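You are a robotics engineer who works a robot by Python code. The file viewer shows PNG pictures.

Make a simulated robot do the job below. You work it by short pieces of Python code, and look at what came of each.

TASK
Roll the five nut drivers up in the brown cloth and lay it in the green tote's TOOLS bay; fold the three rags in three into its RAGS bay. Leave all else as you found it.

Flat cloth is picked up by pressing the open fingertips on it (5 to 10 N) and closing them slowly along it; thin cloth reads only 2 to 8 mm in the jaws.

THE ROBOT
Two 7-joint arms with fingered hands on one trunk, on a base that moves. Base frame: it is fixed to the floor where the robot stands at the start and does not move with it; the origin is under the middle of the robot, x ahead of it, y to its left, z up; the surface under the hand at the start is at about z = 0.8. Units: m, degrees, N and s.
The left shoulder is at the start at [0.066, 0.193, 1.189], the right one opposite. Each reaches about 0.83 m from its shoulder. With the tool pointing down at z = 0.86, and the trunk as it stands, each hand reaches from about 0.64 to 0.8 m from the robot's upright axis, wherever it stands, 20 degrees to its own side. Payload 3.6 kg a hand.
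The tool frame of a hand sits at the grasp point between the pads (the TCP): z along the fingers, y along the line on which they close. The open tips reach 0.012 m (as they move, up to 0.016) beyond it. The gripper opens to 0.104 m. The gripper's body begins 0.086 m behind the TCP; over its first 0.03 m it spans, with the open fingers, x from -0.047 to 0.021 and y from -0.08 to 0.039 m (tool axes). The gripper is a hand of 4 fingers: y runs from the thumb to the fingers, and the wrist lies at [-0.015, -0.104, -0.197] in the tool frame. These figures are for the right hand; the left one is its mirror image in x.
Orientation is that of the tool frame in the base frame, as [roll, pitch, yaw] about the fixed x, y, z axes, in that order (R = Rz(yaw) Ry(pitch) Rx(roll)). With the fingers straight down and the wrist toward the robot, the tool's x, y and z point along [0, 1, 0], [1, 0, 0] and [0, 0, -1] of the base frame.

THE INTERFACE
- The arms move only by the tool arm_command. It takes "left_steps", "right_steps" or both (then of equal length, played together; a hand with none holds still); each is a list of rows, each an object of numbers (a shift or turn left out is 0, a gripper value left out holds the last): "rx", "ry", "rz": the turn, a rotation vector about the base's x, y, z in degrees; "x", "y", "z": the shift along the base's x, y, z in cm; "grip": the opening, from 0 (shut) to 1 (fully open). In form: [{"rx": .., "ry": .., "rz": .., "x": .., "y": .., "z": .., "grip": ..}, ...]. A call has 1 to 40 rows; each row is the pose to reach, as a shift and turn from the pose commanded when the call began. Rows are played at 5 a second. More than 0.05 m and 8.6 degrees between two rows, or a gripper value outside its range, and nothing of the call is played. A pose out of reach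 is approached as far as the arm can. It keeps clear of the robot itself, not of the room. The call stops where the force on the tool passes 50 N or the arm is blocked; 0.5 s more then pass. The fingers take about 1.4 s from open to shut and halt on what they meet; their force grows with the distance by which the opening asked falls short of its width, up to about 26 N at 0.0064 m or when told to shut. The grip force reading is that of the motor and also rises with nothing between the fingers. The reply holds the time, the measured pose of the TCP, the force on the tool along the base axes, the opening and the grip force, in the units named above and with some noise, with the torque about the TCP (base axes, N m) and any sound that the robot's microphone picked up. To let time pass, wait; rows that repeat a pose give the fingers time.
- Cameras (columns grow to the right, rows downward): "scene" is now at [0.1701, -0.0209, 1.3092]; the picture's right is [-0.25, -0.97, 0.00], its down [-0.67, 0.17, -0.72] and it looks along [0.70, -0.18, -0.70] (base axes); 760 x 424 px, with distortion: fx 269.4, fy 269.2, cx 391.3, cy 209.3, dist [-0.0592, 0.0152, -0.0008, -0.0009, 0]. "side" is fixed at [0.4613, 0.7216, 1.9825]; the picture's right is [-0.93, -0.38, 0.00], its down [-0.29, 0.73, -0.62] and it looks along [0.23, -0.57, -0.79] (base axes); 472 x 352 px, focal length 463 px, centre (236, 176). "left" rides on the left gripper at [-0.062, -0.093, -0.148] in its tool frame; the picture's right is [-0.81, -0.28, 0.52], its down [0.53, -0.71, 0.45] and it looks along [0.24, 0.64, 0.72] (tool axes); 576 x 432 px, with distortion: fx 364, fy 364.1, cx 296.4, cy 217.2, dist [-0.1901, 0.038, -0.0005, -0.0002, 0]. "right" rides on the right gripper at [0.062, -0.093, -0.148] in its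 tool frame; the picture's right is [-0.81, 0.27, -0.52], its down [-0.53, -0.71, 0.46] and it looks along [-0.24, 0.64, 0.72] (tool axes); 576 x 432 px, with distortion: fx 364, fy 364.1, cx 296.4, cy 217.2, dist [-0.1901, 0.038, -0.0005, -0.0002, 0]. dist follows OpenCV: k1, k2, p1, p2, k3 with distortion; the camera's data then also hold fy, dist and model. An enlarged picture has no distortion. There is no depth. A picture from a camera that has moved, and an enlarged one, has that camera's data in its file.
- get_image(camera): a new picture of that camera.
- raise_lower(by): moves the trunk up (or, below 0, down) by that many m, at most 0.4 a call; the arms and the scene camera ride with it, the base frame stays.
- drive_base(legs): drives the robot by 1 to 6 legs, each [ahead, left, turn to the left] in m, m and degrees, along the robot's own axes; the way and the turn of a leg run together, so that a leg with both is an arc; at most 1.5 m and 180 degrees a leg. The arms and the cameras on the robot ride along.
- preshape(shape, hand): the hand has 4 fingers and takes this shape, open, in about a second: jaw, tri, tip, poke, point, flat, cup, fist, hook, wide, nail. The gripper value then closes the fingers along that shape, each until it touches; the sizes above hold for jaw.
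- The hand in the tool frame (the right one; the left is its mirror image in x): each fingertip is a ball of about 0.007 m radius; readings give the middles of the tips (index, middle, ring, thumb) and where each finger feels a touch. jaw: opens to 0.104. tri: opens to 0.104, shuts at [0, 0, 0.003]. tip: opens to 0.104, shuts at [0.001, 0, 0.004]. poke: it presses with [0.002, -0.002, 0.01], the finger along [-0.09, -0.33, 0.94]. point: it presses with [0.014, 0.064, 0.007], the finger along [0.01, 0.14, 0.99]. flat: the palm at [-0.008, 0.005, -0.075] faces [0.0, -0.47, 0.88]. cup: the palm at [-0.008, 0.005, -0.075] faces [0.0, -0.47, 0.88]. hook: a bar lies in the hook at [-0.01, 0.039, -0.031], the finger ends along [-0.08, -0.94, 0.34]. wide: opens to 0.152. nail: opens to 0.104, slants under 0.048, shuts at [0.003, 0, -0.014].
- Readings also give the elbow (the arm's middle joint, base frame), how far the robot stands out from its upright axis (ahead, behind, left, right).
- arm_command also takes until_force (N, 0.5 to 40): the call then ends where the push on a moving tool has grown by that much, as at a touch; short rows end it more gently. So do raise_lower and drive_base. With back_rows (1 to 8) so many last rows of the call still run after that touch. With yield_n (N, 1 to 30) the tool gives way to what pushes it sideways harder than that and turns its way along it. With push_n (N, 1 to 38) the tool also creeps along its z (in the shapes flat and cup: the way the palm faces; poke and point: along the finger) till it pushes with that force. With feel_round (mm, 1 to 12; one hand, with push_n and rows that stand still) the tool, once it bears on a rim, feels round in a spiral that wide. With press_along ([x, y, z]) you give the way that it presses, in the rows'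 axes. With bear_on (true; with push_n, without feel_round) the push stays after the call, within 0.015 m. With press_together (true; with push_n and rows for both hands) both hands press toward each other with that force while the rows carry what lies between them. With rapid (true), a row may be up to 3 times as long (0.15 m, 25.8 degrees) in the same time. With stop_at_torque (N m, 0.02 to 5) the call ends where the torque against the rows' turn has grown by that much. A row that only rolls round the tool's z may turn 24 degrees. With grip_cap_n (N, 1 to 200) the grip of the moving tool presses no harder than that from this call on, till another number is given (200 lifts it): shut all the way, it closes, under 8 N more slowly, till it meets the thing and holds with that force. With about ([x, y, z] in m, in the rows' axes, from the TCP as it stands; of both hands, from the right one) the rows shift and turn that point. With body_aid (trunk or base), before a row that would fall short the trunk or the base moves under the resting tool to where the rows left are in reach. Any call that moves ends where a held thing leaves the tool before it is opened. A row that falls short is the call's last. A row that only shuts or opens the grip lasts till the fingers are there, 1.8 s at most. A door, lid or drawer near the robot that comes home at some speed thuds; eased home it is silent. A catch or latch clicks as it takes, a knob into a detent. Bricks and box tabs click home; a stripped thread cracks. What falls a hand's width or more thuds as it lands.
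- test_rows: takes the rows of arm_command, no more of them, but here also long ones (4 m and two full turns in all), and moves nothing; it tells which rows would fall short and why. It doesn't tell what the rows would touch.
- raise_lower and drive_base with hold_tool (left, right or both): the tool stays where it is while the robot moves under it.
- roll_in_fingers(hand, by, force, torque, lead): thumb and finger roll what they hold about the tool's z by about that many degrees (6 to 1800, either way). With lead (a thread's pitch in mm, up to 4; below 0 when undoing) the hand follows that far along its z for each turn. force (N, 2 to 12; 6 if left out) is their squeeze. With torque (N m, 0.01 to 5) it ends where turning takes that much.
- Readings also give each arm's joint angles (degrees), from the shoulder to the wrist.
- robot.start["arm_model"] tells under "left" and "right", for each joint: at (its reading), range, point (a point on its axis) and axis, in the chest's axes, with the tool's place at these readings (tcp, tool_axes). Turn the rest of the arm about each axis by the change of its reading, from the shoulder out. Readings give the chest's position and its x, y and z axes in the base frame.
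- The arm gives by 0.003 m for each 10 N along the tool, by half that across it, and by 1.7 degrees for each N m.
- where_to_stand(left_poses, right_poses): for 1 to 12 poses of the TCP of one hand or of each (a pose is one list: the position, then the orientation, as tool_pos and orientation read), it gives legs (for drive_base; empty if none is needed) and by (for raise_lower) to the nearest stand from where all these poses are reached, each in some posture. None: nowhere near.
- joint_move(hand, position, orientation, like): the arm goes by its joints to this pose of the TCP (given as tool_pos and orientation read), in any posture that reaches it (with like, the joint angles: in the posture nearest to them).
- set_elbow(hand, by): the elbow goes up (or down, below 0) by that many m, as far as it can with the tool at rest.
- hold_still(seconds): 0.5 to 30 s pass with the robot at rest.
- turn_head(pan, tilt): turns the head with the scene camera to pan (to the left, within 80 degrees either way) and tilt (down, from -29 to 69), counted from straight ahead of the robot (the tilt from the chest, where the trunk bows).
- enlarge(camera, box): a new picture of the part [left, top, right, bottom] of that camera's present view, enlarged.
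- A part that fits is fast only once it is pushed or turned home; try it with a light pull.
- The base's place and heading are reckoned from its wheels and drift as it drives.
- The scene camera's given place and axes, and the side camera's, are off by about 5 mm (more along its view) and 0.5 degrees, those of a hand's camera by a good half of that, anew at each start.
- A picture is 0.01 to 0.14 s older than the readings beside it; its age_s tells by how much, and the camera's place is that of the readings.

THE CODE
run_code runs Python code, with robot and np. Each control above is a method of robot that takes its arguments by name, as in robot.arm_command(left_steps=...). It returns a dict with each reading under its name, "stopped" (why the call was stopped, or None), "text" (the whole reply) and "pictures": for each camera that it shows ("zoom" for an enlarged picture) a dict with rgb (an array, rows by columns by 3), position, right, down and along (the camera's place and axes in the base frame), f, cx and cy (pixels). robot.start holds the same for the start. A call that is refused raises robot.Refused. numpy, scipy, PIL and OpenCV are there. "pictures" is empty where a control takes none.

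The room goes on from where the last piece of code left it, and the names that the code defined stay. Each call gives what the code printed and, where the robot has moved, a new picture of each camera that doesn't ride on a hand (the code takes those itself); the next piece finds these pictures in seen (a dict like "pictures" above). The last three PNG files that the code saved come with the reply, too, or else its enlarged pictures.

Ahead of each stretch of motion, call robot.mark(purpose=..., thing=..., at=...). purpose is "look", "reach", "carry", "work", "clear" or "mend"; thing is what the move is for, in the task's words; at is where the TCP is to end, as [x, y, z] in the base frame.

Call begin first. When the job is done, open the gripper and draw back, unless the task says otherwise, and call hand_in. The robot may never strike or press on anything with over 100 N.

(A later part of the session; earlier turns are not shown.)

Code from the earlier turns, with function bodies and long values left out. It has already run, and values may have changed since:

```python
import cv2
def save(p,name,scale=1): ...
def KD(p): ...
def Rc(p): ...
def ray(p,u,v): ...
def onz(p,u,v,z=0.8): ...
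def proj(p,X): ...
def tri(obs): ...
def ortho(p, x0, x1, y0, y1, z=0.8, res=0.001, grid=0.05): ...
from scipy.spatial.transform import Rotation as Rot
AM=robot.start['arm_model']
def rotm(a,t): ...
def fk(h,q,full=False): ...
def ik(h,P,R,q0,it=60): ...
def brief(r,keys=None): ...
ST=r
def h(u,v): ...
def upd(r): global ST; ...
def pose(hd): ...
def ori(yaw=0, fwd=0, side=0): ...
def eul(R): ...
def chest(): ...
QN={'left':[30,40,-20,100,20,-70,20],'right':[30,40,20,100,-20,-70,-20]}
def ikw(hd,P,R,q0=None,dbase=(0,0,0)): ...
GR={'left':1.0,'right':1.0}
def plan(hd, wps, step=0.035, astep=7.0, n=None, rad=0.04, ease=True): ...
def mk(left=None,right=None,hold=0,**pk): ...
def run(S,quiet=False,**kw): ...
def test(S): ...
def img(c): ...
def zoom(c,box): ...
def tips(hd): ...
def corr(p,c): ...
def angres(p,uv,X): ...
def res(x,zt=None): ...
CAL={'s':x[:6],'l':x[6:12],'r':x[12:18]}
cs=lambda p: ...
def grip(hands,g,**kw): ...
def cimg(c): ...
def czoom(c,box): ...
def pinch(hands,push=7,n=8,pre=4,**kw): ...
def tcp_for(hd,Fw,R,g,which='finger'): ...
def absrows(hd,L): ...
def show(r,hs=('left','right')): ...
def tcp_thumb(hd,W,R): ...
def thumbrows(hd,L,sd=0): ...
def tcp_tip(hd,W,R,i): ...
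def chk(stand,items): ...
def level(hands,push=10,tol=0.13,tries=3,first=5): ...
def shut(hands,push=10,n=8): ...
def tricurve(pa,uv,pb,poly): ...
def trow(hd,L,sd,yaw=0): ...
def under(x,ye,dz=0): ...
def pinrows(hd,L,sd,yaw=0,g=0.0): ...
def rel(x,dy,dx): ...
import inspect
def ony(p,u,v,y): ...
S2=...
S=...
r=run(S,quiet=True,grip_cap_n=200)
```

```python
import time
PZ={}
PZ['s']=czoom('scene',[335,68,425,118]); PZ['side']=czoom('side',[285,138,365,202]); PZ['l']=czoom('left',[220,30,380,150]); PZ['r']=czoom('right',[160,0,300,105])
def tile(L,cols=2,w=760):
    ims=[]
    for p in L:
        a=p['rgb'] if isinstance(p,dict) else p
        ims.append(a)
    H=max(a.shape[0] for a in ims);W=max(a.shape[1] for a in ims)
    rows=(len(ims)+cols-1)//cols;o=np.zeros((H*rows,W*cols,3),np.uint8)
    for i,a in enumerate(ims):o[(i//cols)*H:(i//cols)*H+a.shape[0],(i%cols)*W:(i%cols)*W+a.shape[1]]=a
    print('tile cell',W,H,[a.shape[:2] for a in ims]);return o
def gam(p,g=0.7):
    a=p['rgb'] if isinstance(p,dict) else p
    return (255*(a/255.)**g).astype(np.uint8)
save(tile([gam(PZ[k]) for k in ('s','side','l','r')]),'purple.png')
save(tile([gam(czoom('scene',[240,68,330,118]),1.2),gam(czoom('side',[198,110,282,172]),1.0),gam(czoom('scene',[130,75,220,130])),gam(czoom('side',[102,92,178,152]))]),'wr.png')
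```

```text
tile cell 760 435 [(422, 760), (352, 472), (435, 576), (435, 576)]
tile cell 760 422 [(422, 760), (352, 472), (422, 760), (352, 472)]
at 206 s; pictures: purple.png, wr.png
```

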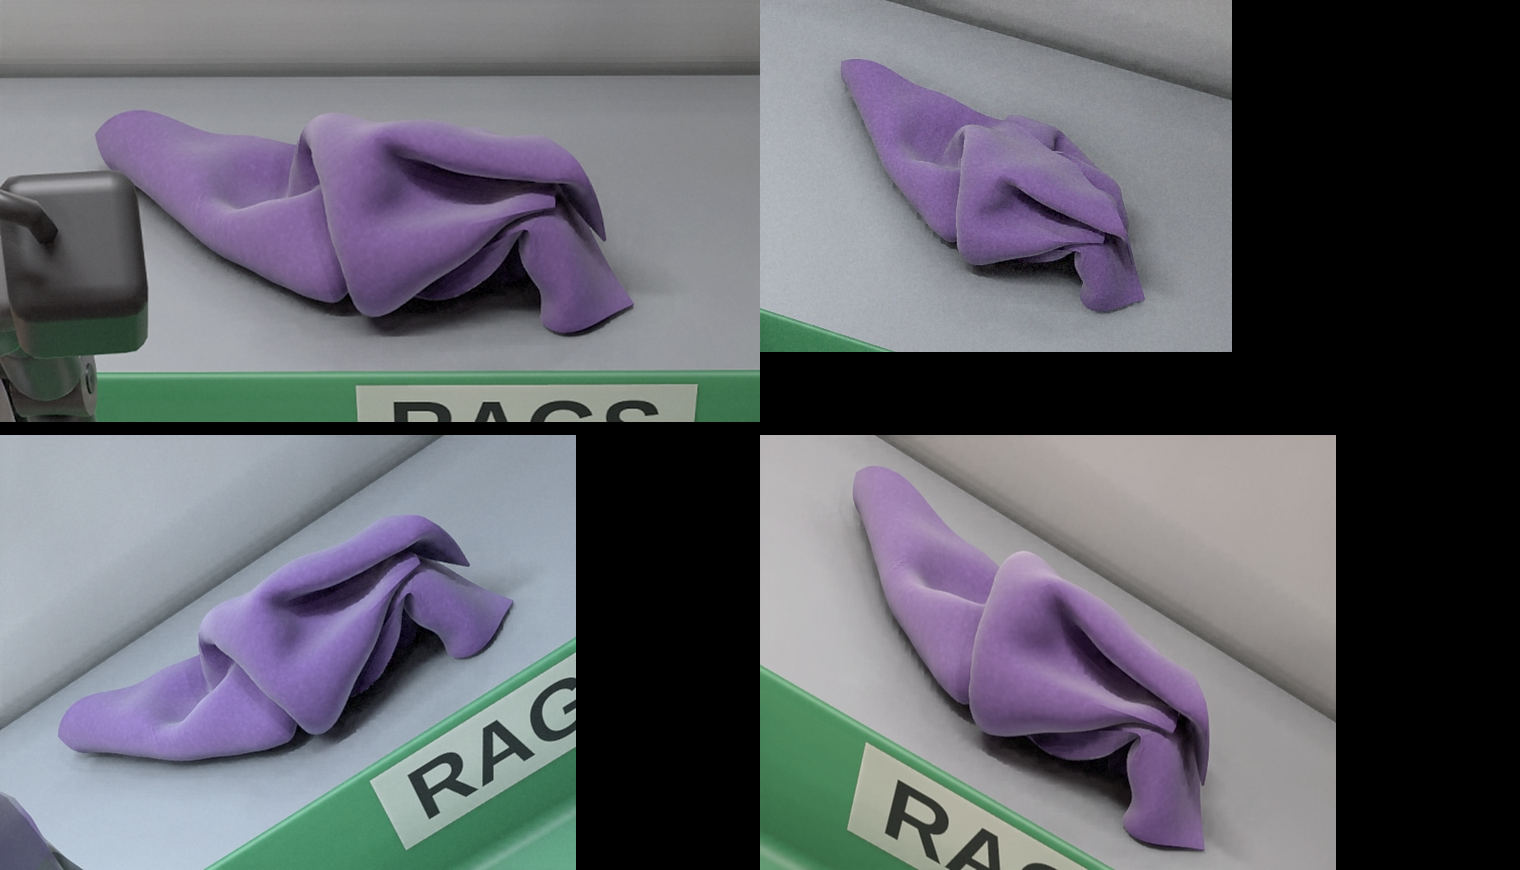

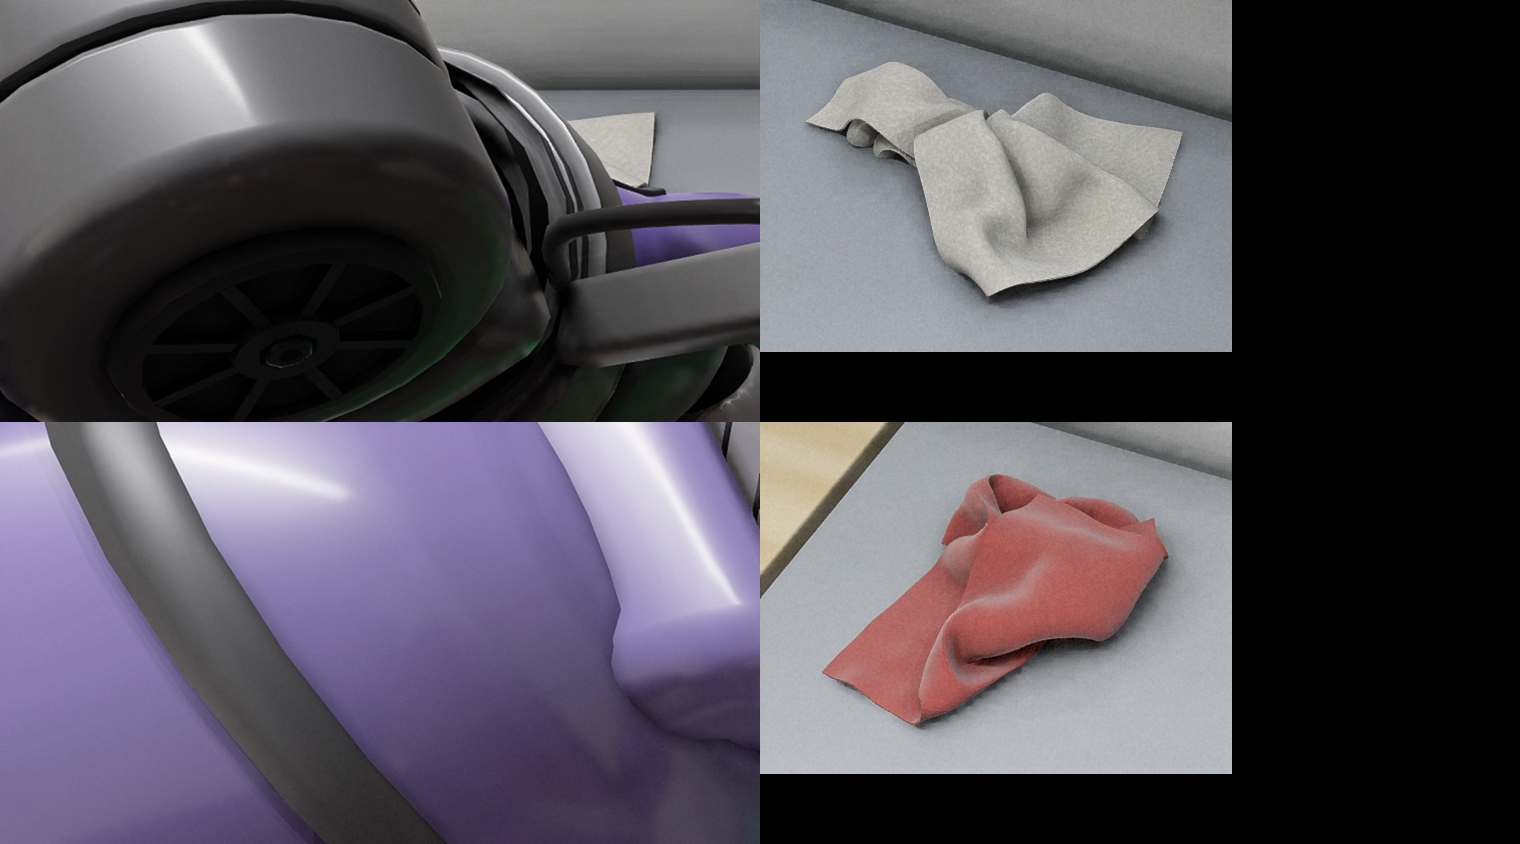

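```python
F={'a':((633,305),(513,165),(443,415)),'b':((605,238),(468,131),(444,350)),'c':((553,202),(418,126),(415,290)),'tip':((97,135),(59,303),(93,47)),
   'a2':((552,330),(455,222),(372,405)),'top':((320,114),(205,180),(260,117)),'b_up':((555,139),(420,82),(425,240))}
for k,(s,l,r_) in F.items():
    X,e=tri([(PZ['s'],*s),(PZ['l'],*l),(PZ['r'],*r_)]);print(k,np.round(X,4),e,'side px',np.round(proj(PZ['side'],X)))
save(tile([gam(czoom('scene',[380,78,420,112]),0.6),gam(czoom('left',[320,45,375,95]),0.6),gam(czoom('right',[235,50,285,105]),0.6),gam(czoom('side',[325,160,365,200]),0.6)]),'p2.png')
```

```text
a [ 0.4645 -0.2274  0.7934] [0.0008, 0.0012, 0.0009] side px [[354. 279.]]
b [ 0.4765 -0.2336  0.817 ] [0.0006, 0.0005, 0.0006] side px [[344. 241.]]
c [ 0.4967 -0.2263  0.8366] [0.0007, 0.0003, 0.0006] side px [[313. 219.]]
tip [ 0.6831 -0.3227  0.8043] [0.0018, 0.0019, 0.0032] side px [[47. 47.]]
a2 [ 0.4954 -0.2378  0.7746] [0.0007, 0.003, 0.0033] side px [[301. 269.]]
top [ 0.5855 -0.2629  0.848 ] [0.0008, 0.0013, 0.002] side px [[183. 115.]]
b_up [ 0.4964 -0.194   0.8746] [0.004, 0.0041, 0.0005] side px [[311. 219.]]
tile cell 760 435 [(422, 760), (435, 576), (435, 576), (352, 472)]
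at 206 s; pictures: p2.png
```

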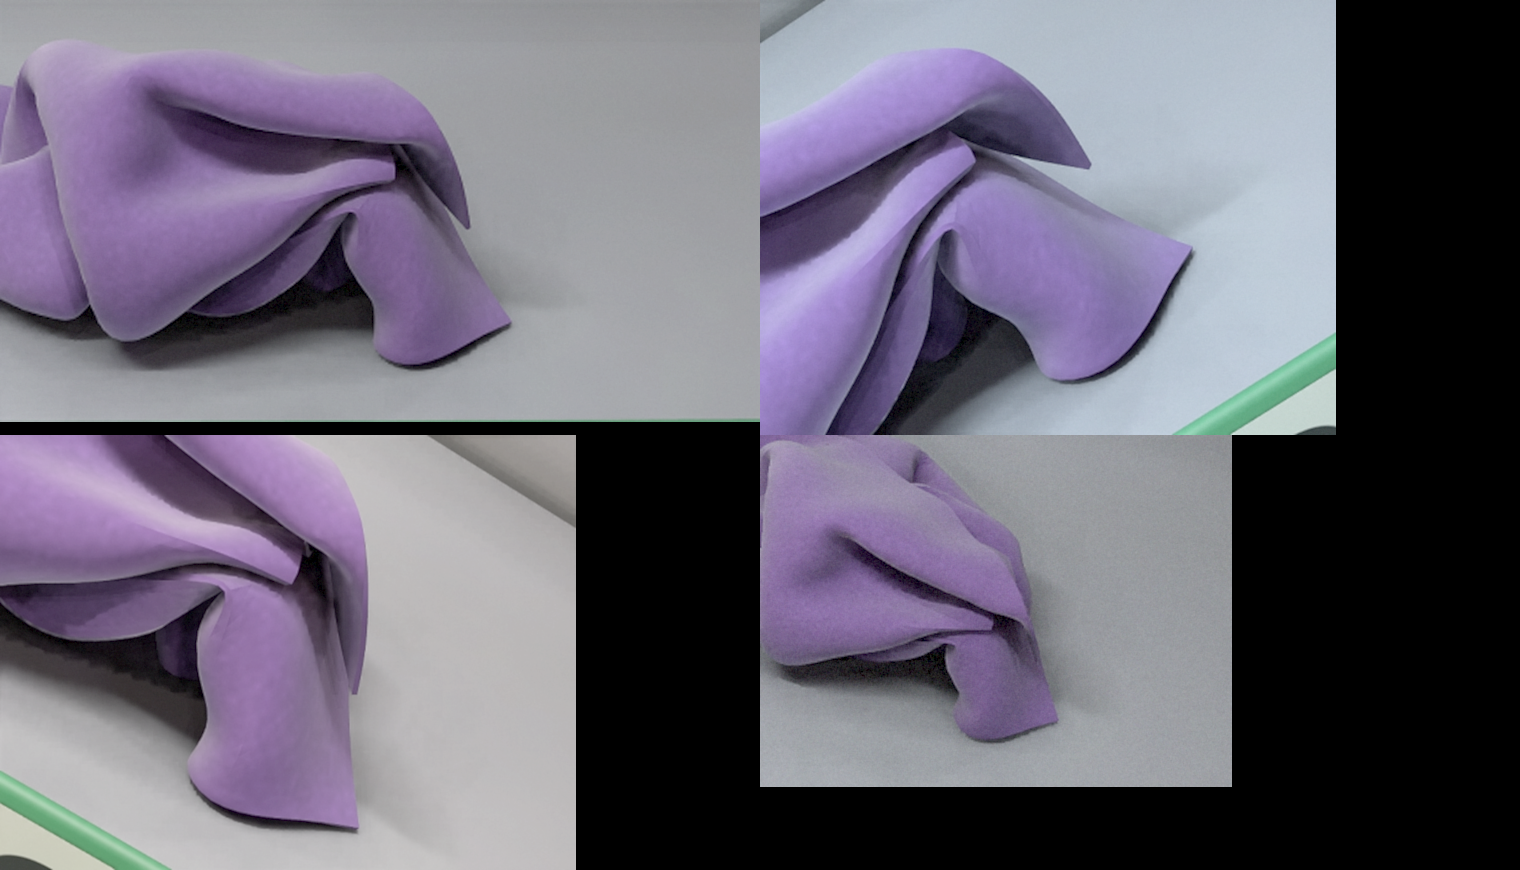

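```python
robot.mark(purpose='reach',thing='purple rag, its top corner',at=[0.48,-0.22,0.835])
for hd in ('left','right'):
    r=upd(robot.preshape(shape='jaw',hand=hd)); GR[hd]=min(1,r[hd+'_gripper_width']/0.104); print(hd,r[hd+'_gripper_width'])
r=upd(robot.drive_base(legs=[[0.205,0.0,-0.8]]));brief(r)
ps=cimg('scene');save(ps,'s.png',2)
pl=cimg('left');pr=cimg('right');save(tile([pl,pr]),'lr.png',1.5)
```

```text
left 0.0989
right 0.1039
time_s=209.6; stopped=None; left_tool_pos=[0.6151, -0.0464, 0.9593]; left_orientation=[178.0, 6.1, -1.2]; left_wrist_force=[0.0, 0.0, 0.1]; left_gripper_width=0.0989; left_grip_force=0.0; left_joint angles=[92.1, 43.3, -67.4, 115.0, 43.1, -80.2, 66.8]; left_elbow=[0.901, 0.204, 1.097]; right_tool_pos=[0.3857, -0.0436, 0.96]; right_orientation=[177.9, -6.3, -0.8]; right_wrist_force=[-0.1, 0.4, 0.2]; right_gripper_width=0.1039; right_grip_force=0.1; right_joint angles=[63.4, 26.9, -27.4, 117.1, 26.4, -98.4, 41.0]; right_elbow=[0.192, 0.237, 0.977]; robot x, y, heading=[0.511, 0.4982, -89.5]; chest position=[0.5127, 0.4475, 1.197]
tile cell 576 432 [(432, 576), (432, 576)]
at 210 s; pictures: scene, side, s.png, lr.png
```

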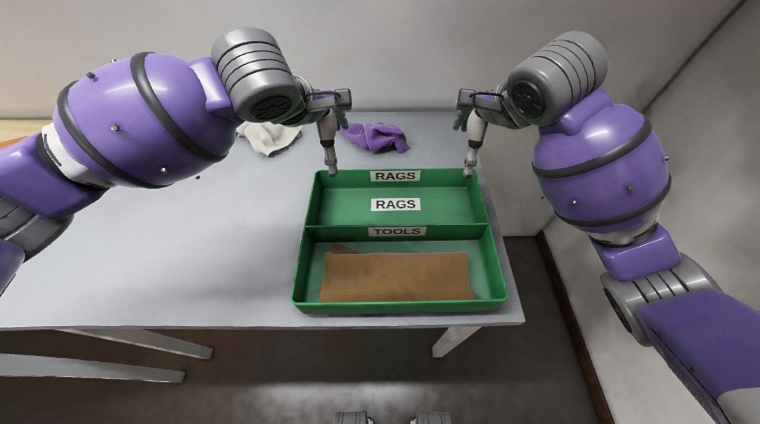

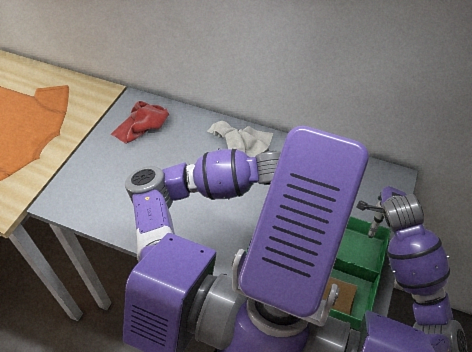

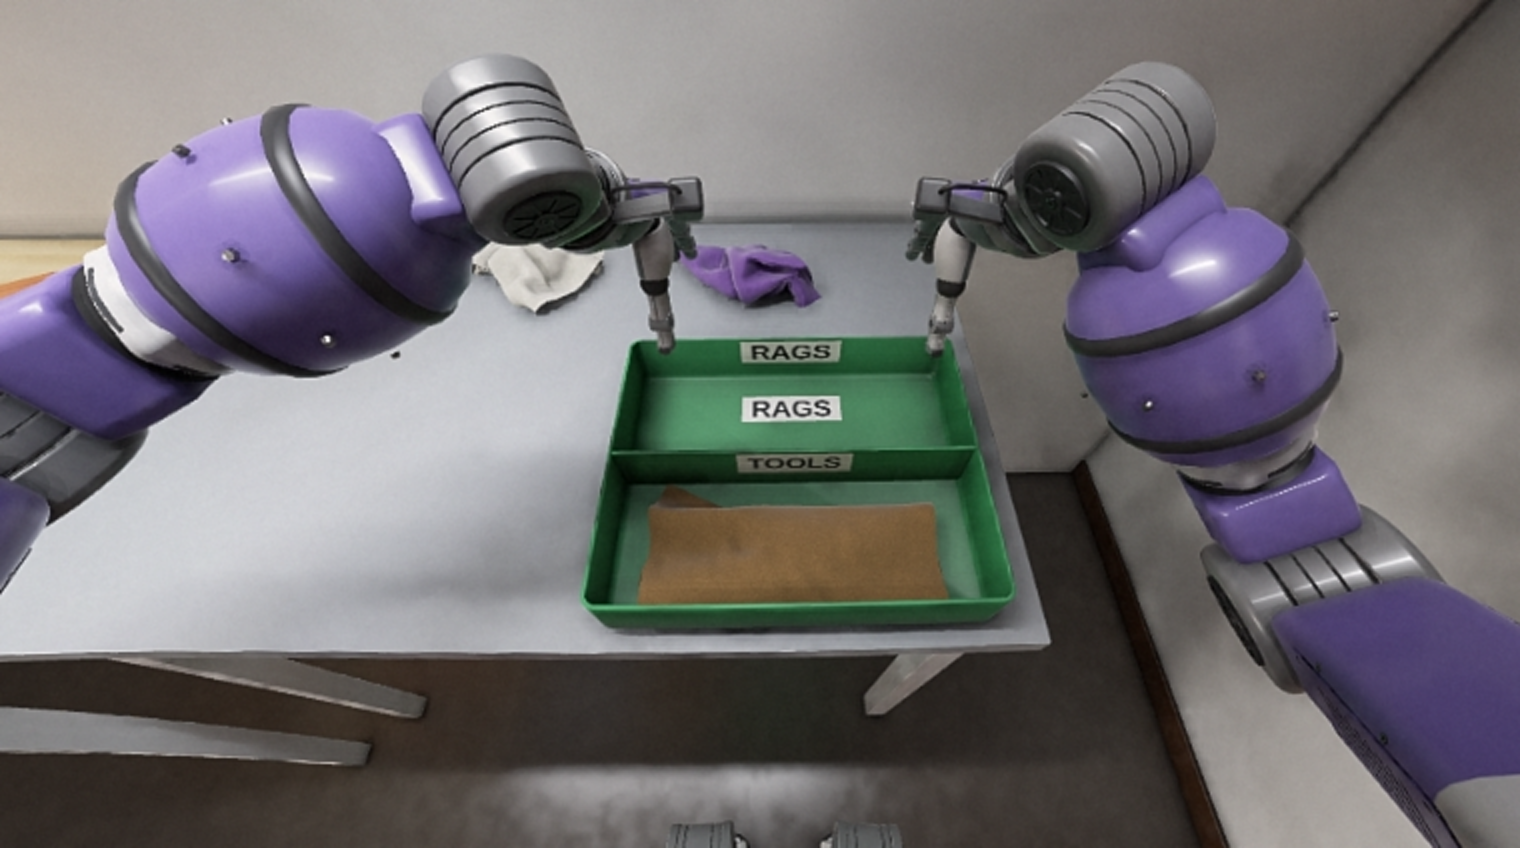

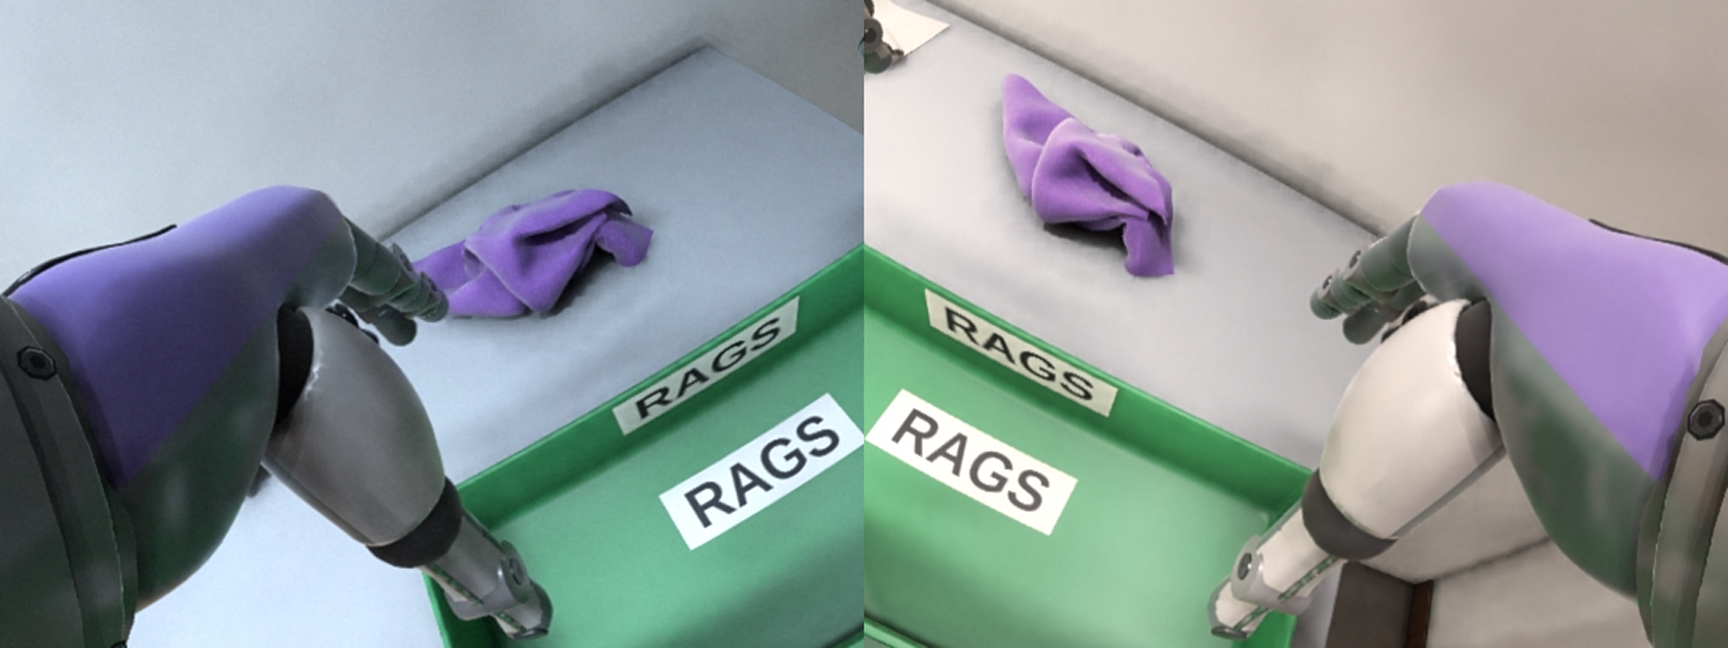

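```python
Q={'s':czoom('scene',[365,115,425,160]),'l':czoom('left',[360,105,460,195]),'r':czoom('right',[140,85,240,195])}
save(tile([gam(Q[k],0.65) for k in 'slr']),'p2.png')
for nm,uv,z in (('NL rim',(584,602),0.865),('NR rim',(1014,597),0.865),('FL',(631,341),0.865),('FR',(953,337),0.865),('divL',(612,452),0.865),('divR',(975,448),0.865),('table NR',(1049,643),0.8),('floorFL',(646,377),0.803),('floorFR',(936,373),0.803)):
    print(nm,np.round(onz(ps,uv[0]/2,uv[1]/2,z),3))
```

```text
tile cell 760 435 [(422, 760), (435, 576), (435, 576)]
NL rim [0.673 0.205 0.865]
NR rim [0.33  0.201 0.865]
FL [ 0.681 -0.076  0.865]
FR [ 0.33  -0.082  0.865]
divL [0.676 0.065 0.865]
divR [0.334 0.061 0.865]
table NR [0.28  0.223 0.8  ]
floorFL [ 0.678 -0.076  0.803]
floorFR [ 0.334 -0.083  0.803]
at 210 s; pictures: p2.png
```

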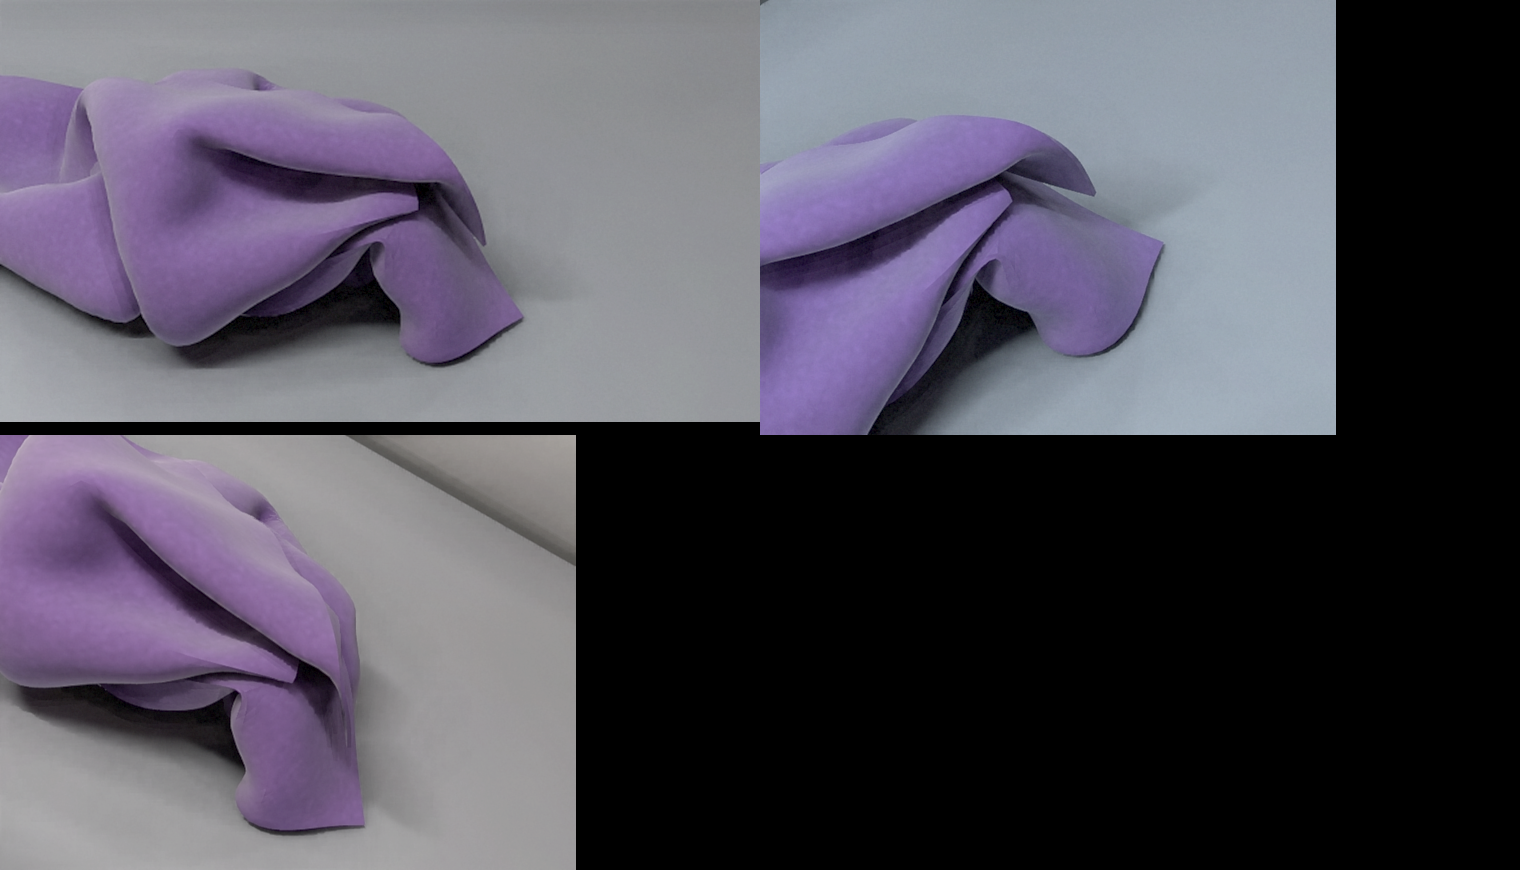

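```python
F={'a':((523,318),(403,243),(364,390)),'b':((484,245),(334,194),None),'c':((417,208),(251,202),(295,246)),'e1':((438,181),(262,156),(334,232)),'a_top':((378,243),(232,260),(238,258))}
for k,(s,l,r_) in F.items():
    X,e=tri([(Q['s'],*s),(Q['l'],*l)]+([(Q['r'],*r_)] if r_ else []));print(k,np.round(X,4),e,'r px',np.round(proj(Q['r'],X)))
for k in 'slr': print(k,np.round(Q[k]['position'],3))
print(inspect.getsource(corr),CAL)
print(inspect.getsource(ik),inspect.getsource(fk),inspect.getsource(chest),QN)
am=robot.start['arm_model']
for j in am['right']['joints'] if 'joints' in am['right'] else am['right']: print(j)
```

```text
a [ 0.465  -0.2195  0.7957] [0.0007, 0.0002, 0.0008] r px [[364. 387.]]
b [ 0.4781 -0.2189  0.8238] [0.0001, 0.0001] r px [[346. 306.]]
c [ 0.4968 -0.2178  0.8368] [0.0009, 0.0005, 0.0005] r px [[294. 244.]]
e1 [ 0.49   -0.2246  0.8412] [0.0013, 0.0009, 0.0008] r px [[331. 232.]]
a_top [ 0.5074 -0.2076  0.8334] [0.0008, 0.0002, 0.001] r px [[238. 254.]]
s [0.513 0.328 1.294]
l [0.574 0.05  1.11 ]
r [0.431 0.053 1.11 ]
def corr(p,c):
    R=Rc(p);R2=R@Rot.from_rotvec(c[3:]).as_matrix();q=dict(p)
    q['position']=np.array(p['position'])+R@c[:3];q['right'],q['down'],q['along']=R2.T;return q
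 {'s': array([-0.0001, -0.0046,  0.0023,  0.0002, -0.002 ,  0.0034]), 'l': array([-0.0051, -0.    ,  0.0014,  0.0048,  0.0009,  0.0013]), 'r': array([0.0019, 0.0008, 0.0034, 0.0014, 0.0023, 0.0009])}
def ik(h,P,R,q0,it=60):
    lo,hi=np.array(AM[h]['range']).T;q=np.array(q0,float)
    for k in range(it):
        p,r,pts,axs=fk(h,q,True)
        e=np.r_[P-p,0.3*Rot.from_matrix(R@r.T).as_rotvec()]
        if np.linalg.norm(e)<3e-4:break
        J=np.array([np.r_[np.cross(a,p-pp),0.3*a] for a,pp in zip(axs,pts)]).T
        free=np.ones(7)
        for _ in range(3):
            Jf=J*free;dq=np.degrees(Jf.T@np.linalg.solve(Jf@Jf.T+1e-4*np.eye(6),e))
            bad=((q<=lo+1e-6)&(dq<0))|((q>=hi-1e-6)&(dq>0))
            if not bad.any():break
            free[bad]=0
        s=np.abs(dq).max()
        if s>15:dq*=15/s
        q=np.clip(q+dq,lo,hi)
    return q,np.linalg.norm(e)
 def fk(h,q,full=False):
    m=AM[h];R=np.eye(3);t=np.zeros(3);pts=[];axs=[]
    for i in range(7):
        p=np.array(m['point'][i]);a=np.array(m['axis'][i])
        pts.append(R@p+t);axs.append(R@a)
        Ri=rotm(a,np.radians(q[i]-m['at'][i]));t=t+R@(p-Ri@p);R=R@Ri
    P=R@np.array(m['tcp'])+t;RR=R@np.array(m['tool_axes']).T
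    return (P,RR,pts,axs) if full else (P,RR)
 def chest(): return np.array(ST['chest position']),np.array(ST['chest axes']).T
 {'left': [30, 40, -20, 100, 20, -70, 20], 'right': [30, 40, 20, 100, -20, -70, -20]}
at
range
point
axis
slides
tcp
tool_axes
at 210 s; pictures: none, as the robot has not moved
```

```python
def Ryz(y,z):
    z=np.array(z,float);z/=np.linalg.norm(z);y=np.array(y,float);y-=z*(y@z);y/=np.linalg.norm(y);return np.stack([np.cross(y,z),y,z],1)
print(AM['right']['range'],AM['left']['range'])
def ikc(hd,P,R,q0=None):
    q,e,el=ikw(hd,P,R,ST[hd+'_joint angles'] if q0 is None else q0);return q,e,el
def body(hd,P,R):
    s=1 if hd=='right' else -1
    return {'wrist':np.round(P+R@np.array([-0.015*s,-0.104,-0.197]),3),'cam':np.round(P+R@np.array([0.062*s,-0.093,-0.148]),3)}
for y,z in (((-0.87,-0.46,0.17),(0.15,-0.58,-0.8)),((-0.8,-0.58,0.15),(0.25,-0.55,-0.8)),((-0.9,-0.35,0.26),(0,-0.6,-0.8)),((-0.8,-0.5,0.33),(0.15,-0.7,-0.7))):
    R=Ryz(y,z);P=np.array([0.487,-0.228,0.84]);print(y,z,ikc('right',P,R),body('right',P,R))
print('high holds')
for f,sd,yw in ((0,0,0),(30,0,0),(45,0,0),(60,0,0),(45,30,0),(0,45,0),(0,70,0),(20,60,0),(0,90,0)):
    for z in (1.1,1.27):
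        P=np.array([0.47,-0.03,z]);R=ori(yw,f,sd);print('R',f,sd,z,*ikc('right',P,R))
```

```text
[[-66.0, 170.0], [-23.0, 147.0], [-147.0, 147.0], [2.0, 144.0], [-164.0, 164.0], [-115.0, 115.0], [-172.0, 172.0]] [[-66.0, 170.0], [-23.0, 147.0], [-147.0, 147.0], [2.0, 144.0], [-164.0, 164.0], [-115.0, 115.0], [-172.0, 172.0]]
(-0.87, -0.46, 0.17) (0.15, -0.58, -0.8) (array([ 72., -12., -32.,  47., -38., -66., 114.]), np.float64(0.0001), array([0.399, 0.196, 0.994])) {'wrist': array([ 0.541, -0.056,  0.971]), 'cam': array([ 0.575, -0.141,  0.978])}
(-0.8, -0.58, 0.15) (0.25, -0.55, -0.8) (array([ 68.,  -8., -30.,  55., -33., -60., 104.]), np.float64(0.0001), array([0.378, 0.206, 0.975])) {'wrist': array([ 0.513, -0.05 ,  0.973]), 'cam': array([ 0.558, -0.13 ,  0.98 ])}
(-0.9, -0.35, 0.26) (0, -0.6, -0.8) (array([ 80., -18., -35.,  27., -44., -69., 127.]), np.float64(0.0001), array([0.433, 0.18 , 1.034])) {'wrist': array([ 0.574, -0.063,  0.962]), 'cam': array([ 0.598, -0.151,  0.968])}
(-0.8, -0.5, 0.33) (0.15, -0.7, -0.7) (array([ 65., -10., -31.,  52., -53., -56., 118.]), np.float64(0.0002), array([0.39 , 0.221, 0.964])) {'wrist': array([ 0.532, -0.031,  0.934]), 'cam': array([ 0.575, -0.11 ,  0.952])}
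high holds
R 0 0 1.1 [ 100.   21.  -49.  110.   45. -115.   60.] 0.0 [0.232 0.135 1.123]
R 0 0 1.27 [ 131.   19.  -56.   89.   66. -114.   58.] 0.0001 [0.242 0.14  1.282]
R 30 0 1.1 [  78.   17.  -44.  131.    1. -108.   48.] 0.0002 [0.247 0.176 1.018]
R 30 0 1.27 [ 117.   21.  -49.  117.   35. -114.   60.] 0.0 [0.228 0.13  1.211]
R 45 0 1.1 [ 70.  21. -49. 136. -17. -96.  49.] 0.0001 [0.232 0.209 0.983]
R 45 0 1.27 [ 103.   16.  -43.  128.    8. -113.   48.] 0.0002 [0.252 0.127 1.137]
R 60 0 1.1 [ 59.  23. -52. 135. -38. -79.  53.] 0.0 [0.221 0.253 0.948]
R 60 0 1.27 [  93.   18.  -46.  135.  -11. -101.   46.] 0.0 [0.245 0.142 1.085]
R 45 30 1.1 [ 50.  24. -22. 137.  12. -61.  44.] 0.0 [0.206 0.288 0.932]
R 45 30 1.27 [ 83.  17. -18. 132.  26. -89.  45.] 0.0 [0.241 0.16  1.047]
R 0 45 1.1 [ 68.  13.  -9. 119.  47. -99.  55.] 0.0002 [0.253 0.205 0.979]
R 0 45 1.27 [  98.   10.   -8.  105.   52. -114.   63.] 0.0001 [0.273 0.127 1.118]
R 0 70 1.1 [ 54.  10.   2. 118.  58. -81.  54.] 0.0001 [0.268 0.258 0.93 ]
R 0 70 1.27 [  84.    6.    4.  113.   56. -101.   69.] 0.0 [0.289 0.152 1.045]
R 20 60 1.1 [ 51.  15.  -4. 124.  54. -67.  41.] 0.0 [0.239 0.279 0.925]
R 20 60 1.27 [ 81.  10.  -1. 119.  52. -91.  55.] 0.0001 [0.268 0.161 1.033]
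R 0 90 1.1 [ 46.   3.   7. 115.  69. -69.  49.] 0.0 [0.3   0.299 0.904]
R 0 90 1.27 [ 72.   0.   9. 117.  59. -86.  72.] 0.0001 [0.315 0.185 0.991]
at 210 s; pictures: none, as the robot has not moved
```

```python
Rb=Ryz((-0.8,-0.58,0.15),(0.25,-0.55,-0.8))
g0=0.34
P0=tcp_for('right',[0.497,-0.183,0.873],Rb,g0,'thumb')
S=mk(right=[([0.43,-0.13,0.95],Rot.from_rotvec(0.55*Rot.from_matrix(Rb@pose('right')[1].T).as_rotvec()).as_matrix()@pose('right')[1],0.6),(P0,Rb,g0)],
     left=[([0.745,-0.04,1.0],ori(0,10,-50),0.45)],step=0.03,rad=0.04)
test(S)
r=run(S);
pr=cimg('right');pl=cimg('left');save(pr,'r.png',2);save(pl,'l.png',2)
print(np.round(tips('right'),4))
```

```text
every row is in reach
left fingertips at the last pose, as now bent (base frame): [[0.739, -0.097, 1.013], [0.749, -0.099, 1.0], [0.762, -0.101, 0.989], [0.743, 0.019, 0.989]]
right fingertips at the last pose, as now bent (base frame): [[0.433, -0.235, 0.889], [0.424, -0.225, 0.879], [0.413, -0.213, 0.872], [0.525, -0.162, 0.869]]
time_s=212.6; stopped=None; left_tool_pos=[0.7449, -0.0393, 1.0]; left_orientation=[164.7, 48.8, -11.7]; left_wrist_force=[-0.1, 1.1, 0.5]; left_gripper_width=0.0466; left_grip_force=0.0; left_joint angles=[66.1, 75.7, -48.2, 105.2, 115.3, -25.1, 13.3]; left_elbow=[1.003, 0.354, 1.125]; right_tool_pos=[0.4764, -0.1956, 0.8797]; right_orientation=[169.4, -35.8, -47.5]; right_wrist_force=[-0.4, 0.4, 0.0]; right_gripper_width=0.0353; right_grip_force=0.0; right_joint angles=[66.2, 1.5, -39.3, 74.8, -22.2, -73.8, 103.3]; right_elbow=[0.332, 0.212, 0.962]; robot x, y, heading=[0.511, 0.4978, -89.5]; chest position=[0.5127, 0.4474, 1.1967]
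  >> ["left joints allow a turn about the tool's z of: [0.0, 0.0]", "right joints allow a turn about the tool's z of: [80.0, -180.0]"]
[[ 0.461  -0.2159  0.8845]
 [ 0.4512 -0.2049  0.875 ]
 [ 0.441  -0.194   0.8663]
 [ 0.4978 -0.1831  0.8735]]
at 213 s; pictures: scene, side, r.png, l.png
```

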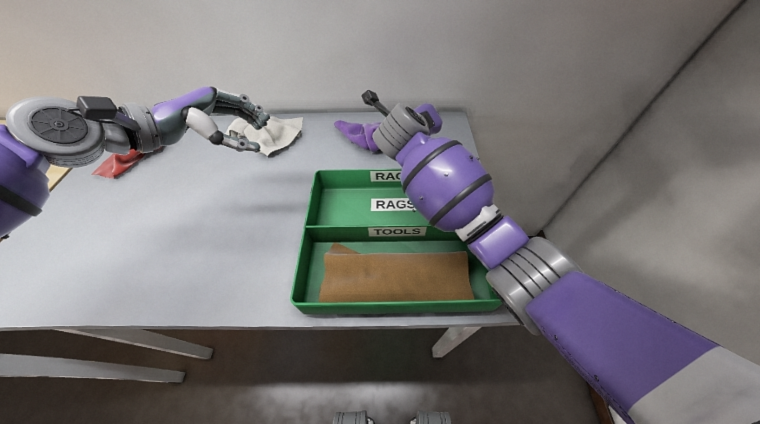

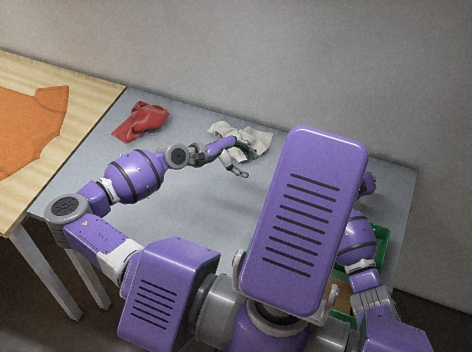

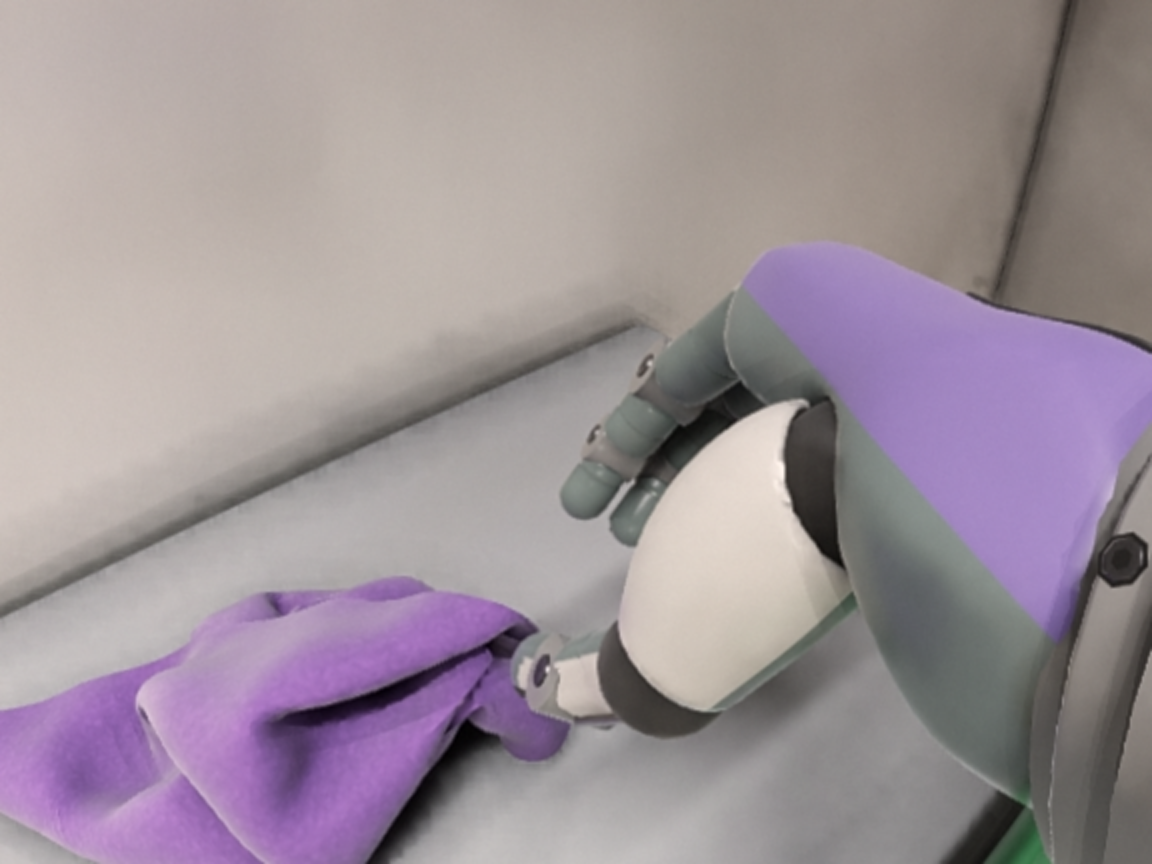

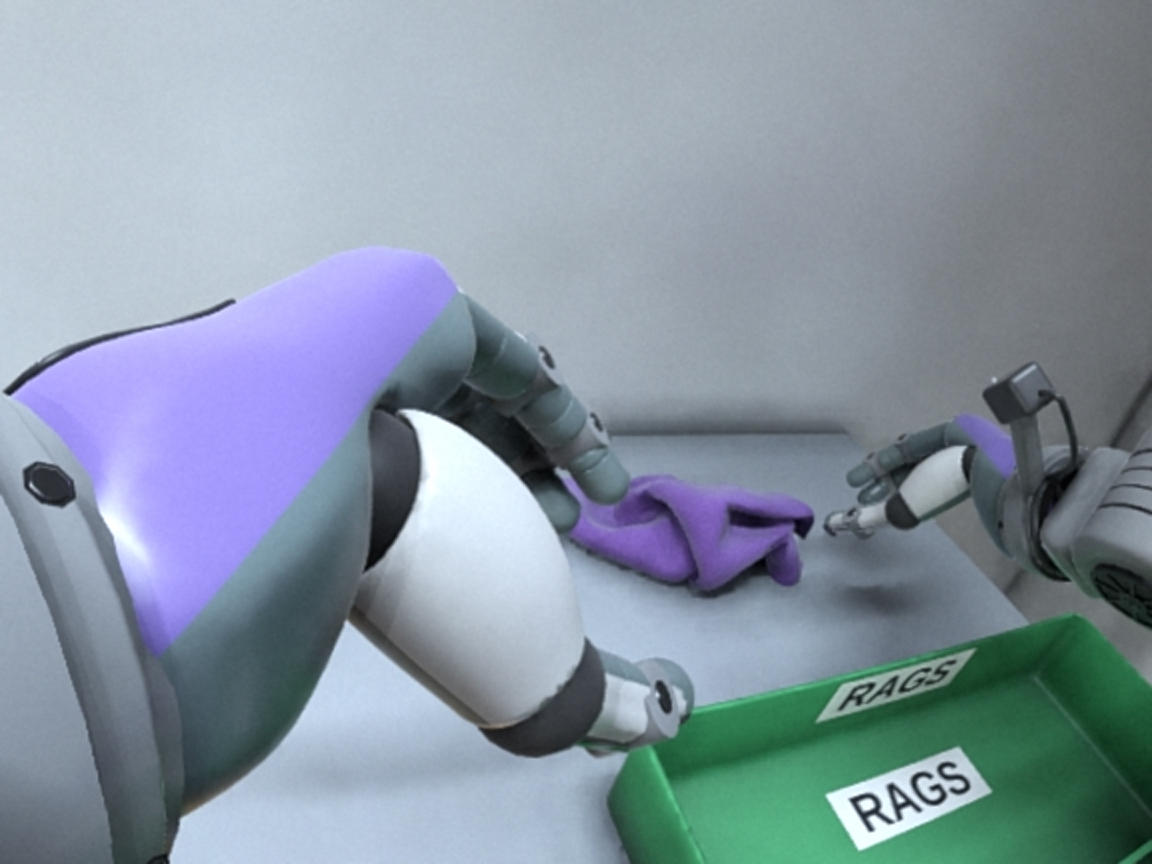

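```python
Q2={'l':czoom('left',[365,228,461,300]),'r':czoom('right',[205,280,305,385])}
def dots(p,pts,g=0.7,col=(255,255,0)):
    a=gam(p,g).copy()
    for i,uv in enumerate(proj(p,pts)):
        if np.all(np.abs(uv)<5000):
            cv2.circle(a,tuple(int(x) for x in uv),3,col,-1);cv2.putText(a,str(i),(int(uv[0])+4,int(uv[1])-4),0,0.4,col,1,cv2.LINE_AA)
    return a
pts=[(0.478,-0.212,0.831),(0.490,-0.218,0.848),(0.497,-0.211,0.844),(0.465,-0.212,0.803),tips('right')[3],(0.493,-0.228,0.833)]
save(tile([dots(Q2['l'],pts),dots(Q2['r'],pts)]),'q.png',1.5)
```

```text
tile cell 576 435 [(435, 576), (435, 576)]
at 213 s; pictures: q.png
```

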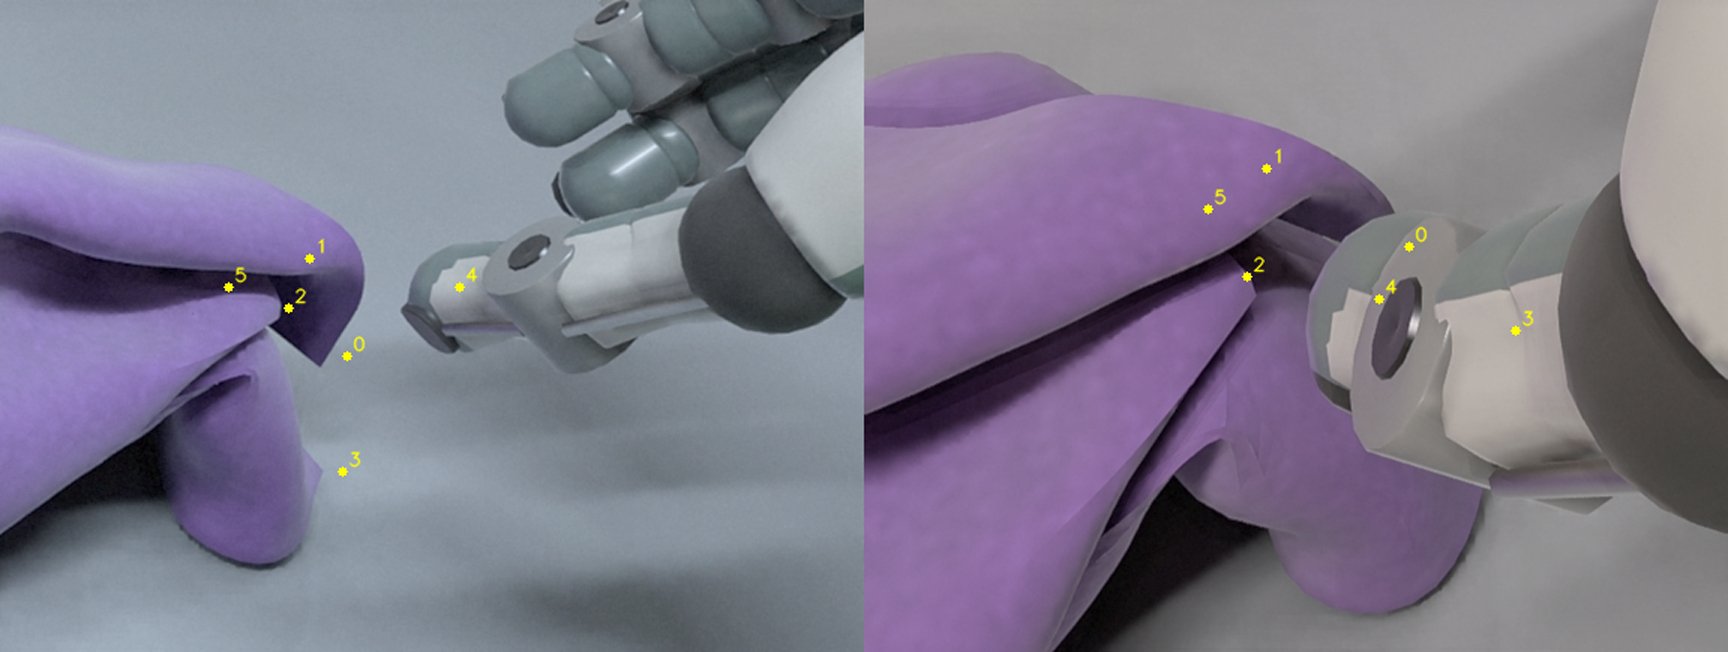

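```python
for k,obs in {'a':[(Q['s'],523,318),(Q['l'],403,243),(Q['r'],364,390),(Q2['l'],215,313)],
 'b':[(Q['s'],484,245),(Q['l'],334,194),(Q2['l'],214,244)],
 'c':[(Q['s'],417,208),(Q['l'],251,202),(Q['r'],295,246),(Q2['l'],185,212),(Q2['r'],260,195)]}.items():
    X,e=tri(obs);print(k,np.round(X,4),e)
for uv in ((241,190),(238,165),(222,145),(228,220)):
    print(uv,tricurve(Q2['l'],uv,Q['s'],[(484,245),(478,215),(468,188),(455,165),(437,143),(410,122)]))
for uv in ((200,222),(183,203)):
    print('back edge',uv,tricurve(Q2['l'],uv,Q['l'],[(334,194),(300,183),(262,171)]))
```

```text
a [ 0.4652 -0.2164  0.7991] [0.0006, 0.001, 0.0011, 0.0005]
b [ 0.4785 -0.2161  0.8261] [0.0004, 0.0006, 0.0007]
c [ 0.4967 -0.2129  0.8407] [0.0011, 0.0014, 0.0015, 0.0004, 0.0015]
(241, 190) (array([ 0.5451, -0.2008,  0.8886]), 0.0)
(238, 165) (array([ 0.5466, -0.2013,  0.8918]), 0.0)
(222, 145) (array([ 0.5484, -0.2029,  0.8933]), 0.0)
(228, 220) (array([ 0.5441, -0.2017,  0.8836]), 0.0)
back edge (200, 222) (array([ 0.497 , -0.2544,  0.8409]), 0.0022)
back edge (183, 203) (array([ 0.4961, -0.2586,  0.8389]), 0.0009)
at 213 s; pictures: none, as the robot has not moved
```

```python
def tc(pa,uv,pb,poly):
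    poly=np.array(poly,float);best=None
    for a,b in zip(poly[:-1],poly[1:]):
        for t in np.linspace(0,1,40):
            X,e=tri([(pa,*uv),(pb,*(a+(b-a)*t))])
            if best is None or e[0]<best[1]:best=(np.round(X,4),e[0])
    return best
for uv in ((228,222),(240,200),(232,182),(205,181)):
    print('front',uv,tc(Q2['l'],uv,Q['s'],[(484,245),(472,215),(460,192),(440,181),(410,181),(350,175)]))
for uv in ((200,226),(185,210)):
    print('back edge',uv,tc(Q2['l'],uv,Q['l'],[(334,194),(300,183),(262,171)]))
```

```text
front (228, 222) (array([ 0.4808, -0.2129,  0.8358]), 0.0)
front (240, 200) (array([ 0.484 , -0.2101,  0.8458]), 0.0)
front (232, 182) (array([ 0.4888, -0.2108,  0.8513]), 0.0)
front (205, 181) (array([ 0.4881, -0.2189,  0.8444]), 0.0)
back edge (200, 226) (array([ 0.482 , -0.219 ,  0.8288]), 0.0)
back edge (185, 210) (array([ 0.4857, -0.2225,  0.8313]), 0.0)
at 213 s; pictures: none, as the robot has not moved
```

```python
def thpath(hd,L):
    return absrows(hd,[(tcp_for(hd,W,R,g,'thumb'),R,g) for W,R,g in L])
S={'right_steps':thpath('right',[(W,Rb,0.3) for W in ([0.495,-0.186,0.858],[0.491,-0.192,0.843],[0.489,-0.202,0.835],[0.4875,-0.211,0.833],[0.487,-0.217,0.834])])}
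r=run(S,quiet=True);show(r,['right']);print(np.round(tips('right'),4))
Q2={'l':czoom('left',[365,228,461,300]),'r':czoom('right',[215,235,365,385])}
save(tile([gam(Q2['l']),gam(Q2['r'])]),'q.png',1.5)
```

```text
right F [-0.4, 0.5, -0.3] T [-0.09, -0.02, 0.07] touch None w 0.0319 gf 0.0 ori [169.5, -35.8, -48.1] pos [0.4686, -0.2285, 0.8389]
[[ 0.4545 -0.2474  0.8435]
 [ 0.4451 -0.2371  0.8331]
 [ 0.4342 -0.2275  0.825 ]
 [ 0.4889 -0.2166  0.8326]]
tile cell 576 435 [(435, 576), (435, 576)]
at 214 s; pictures: scene, side, q.png
```

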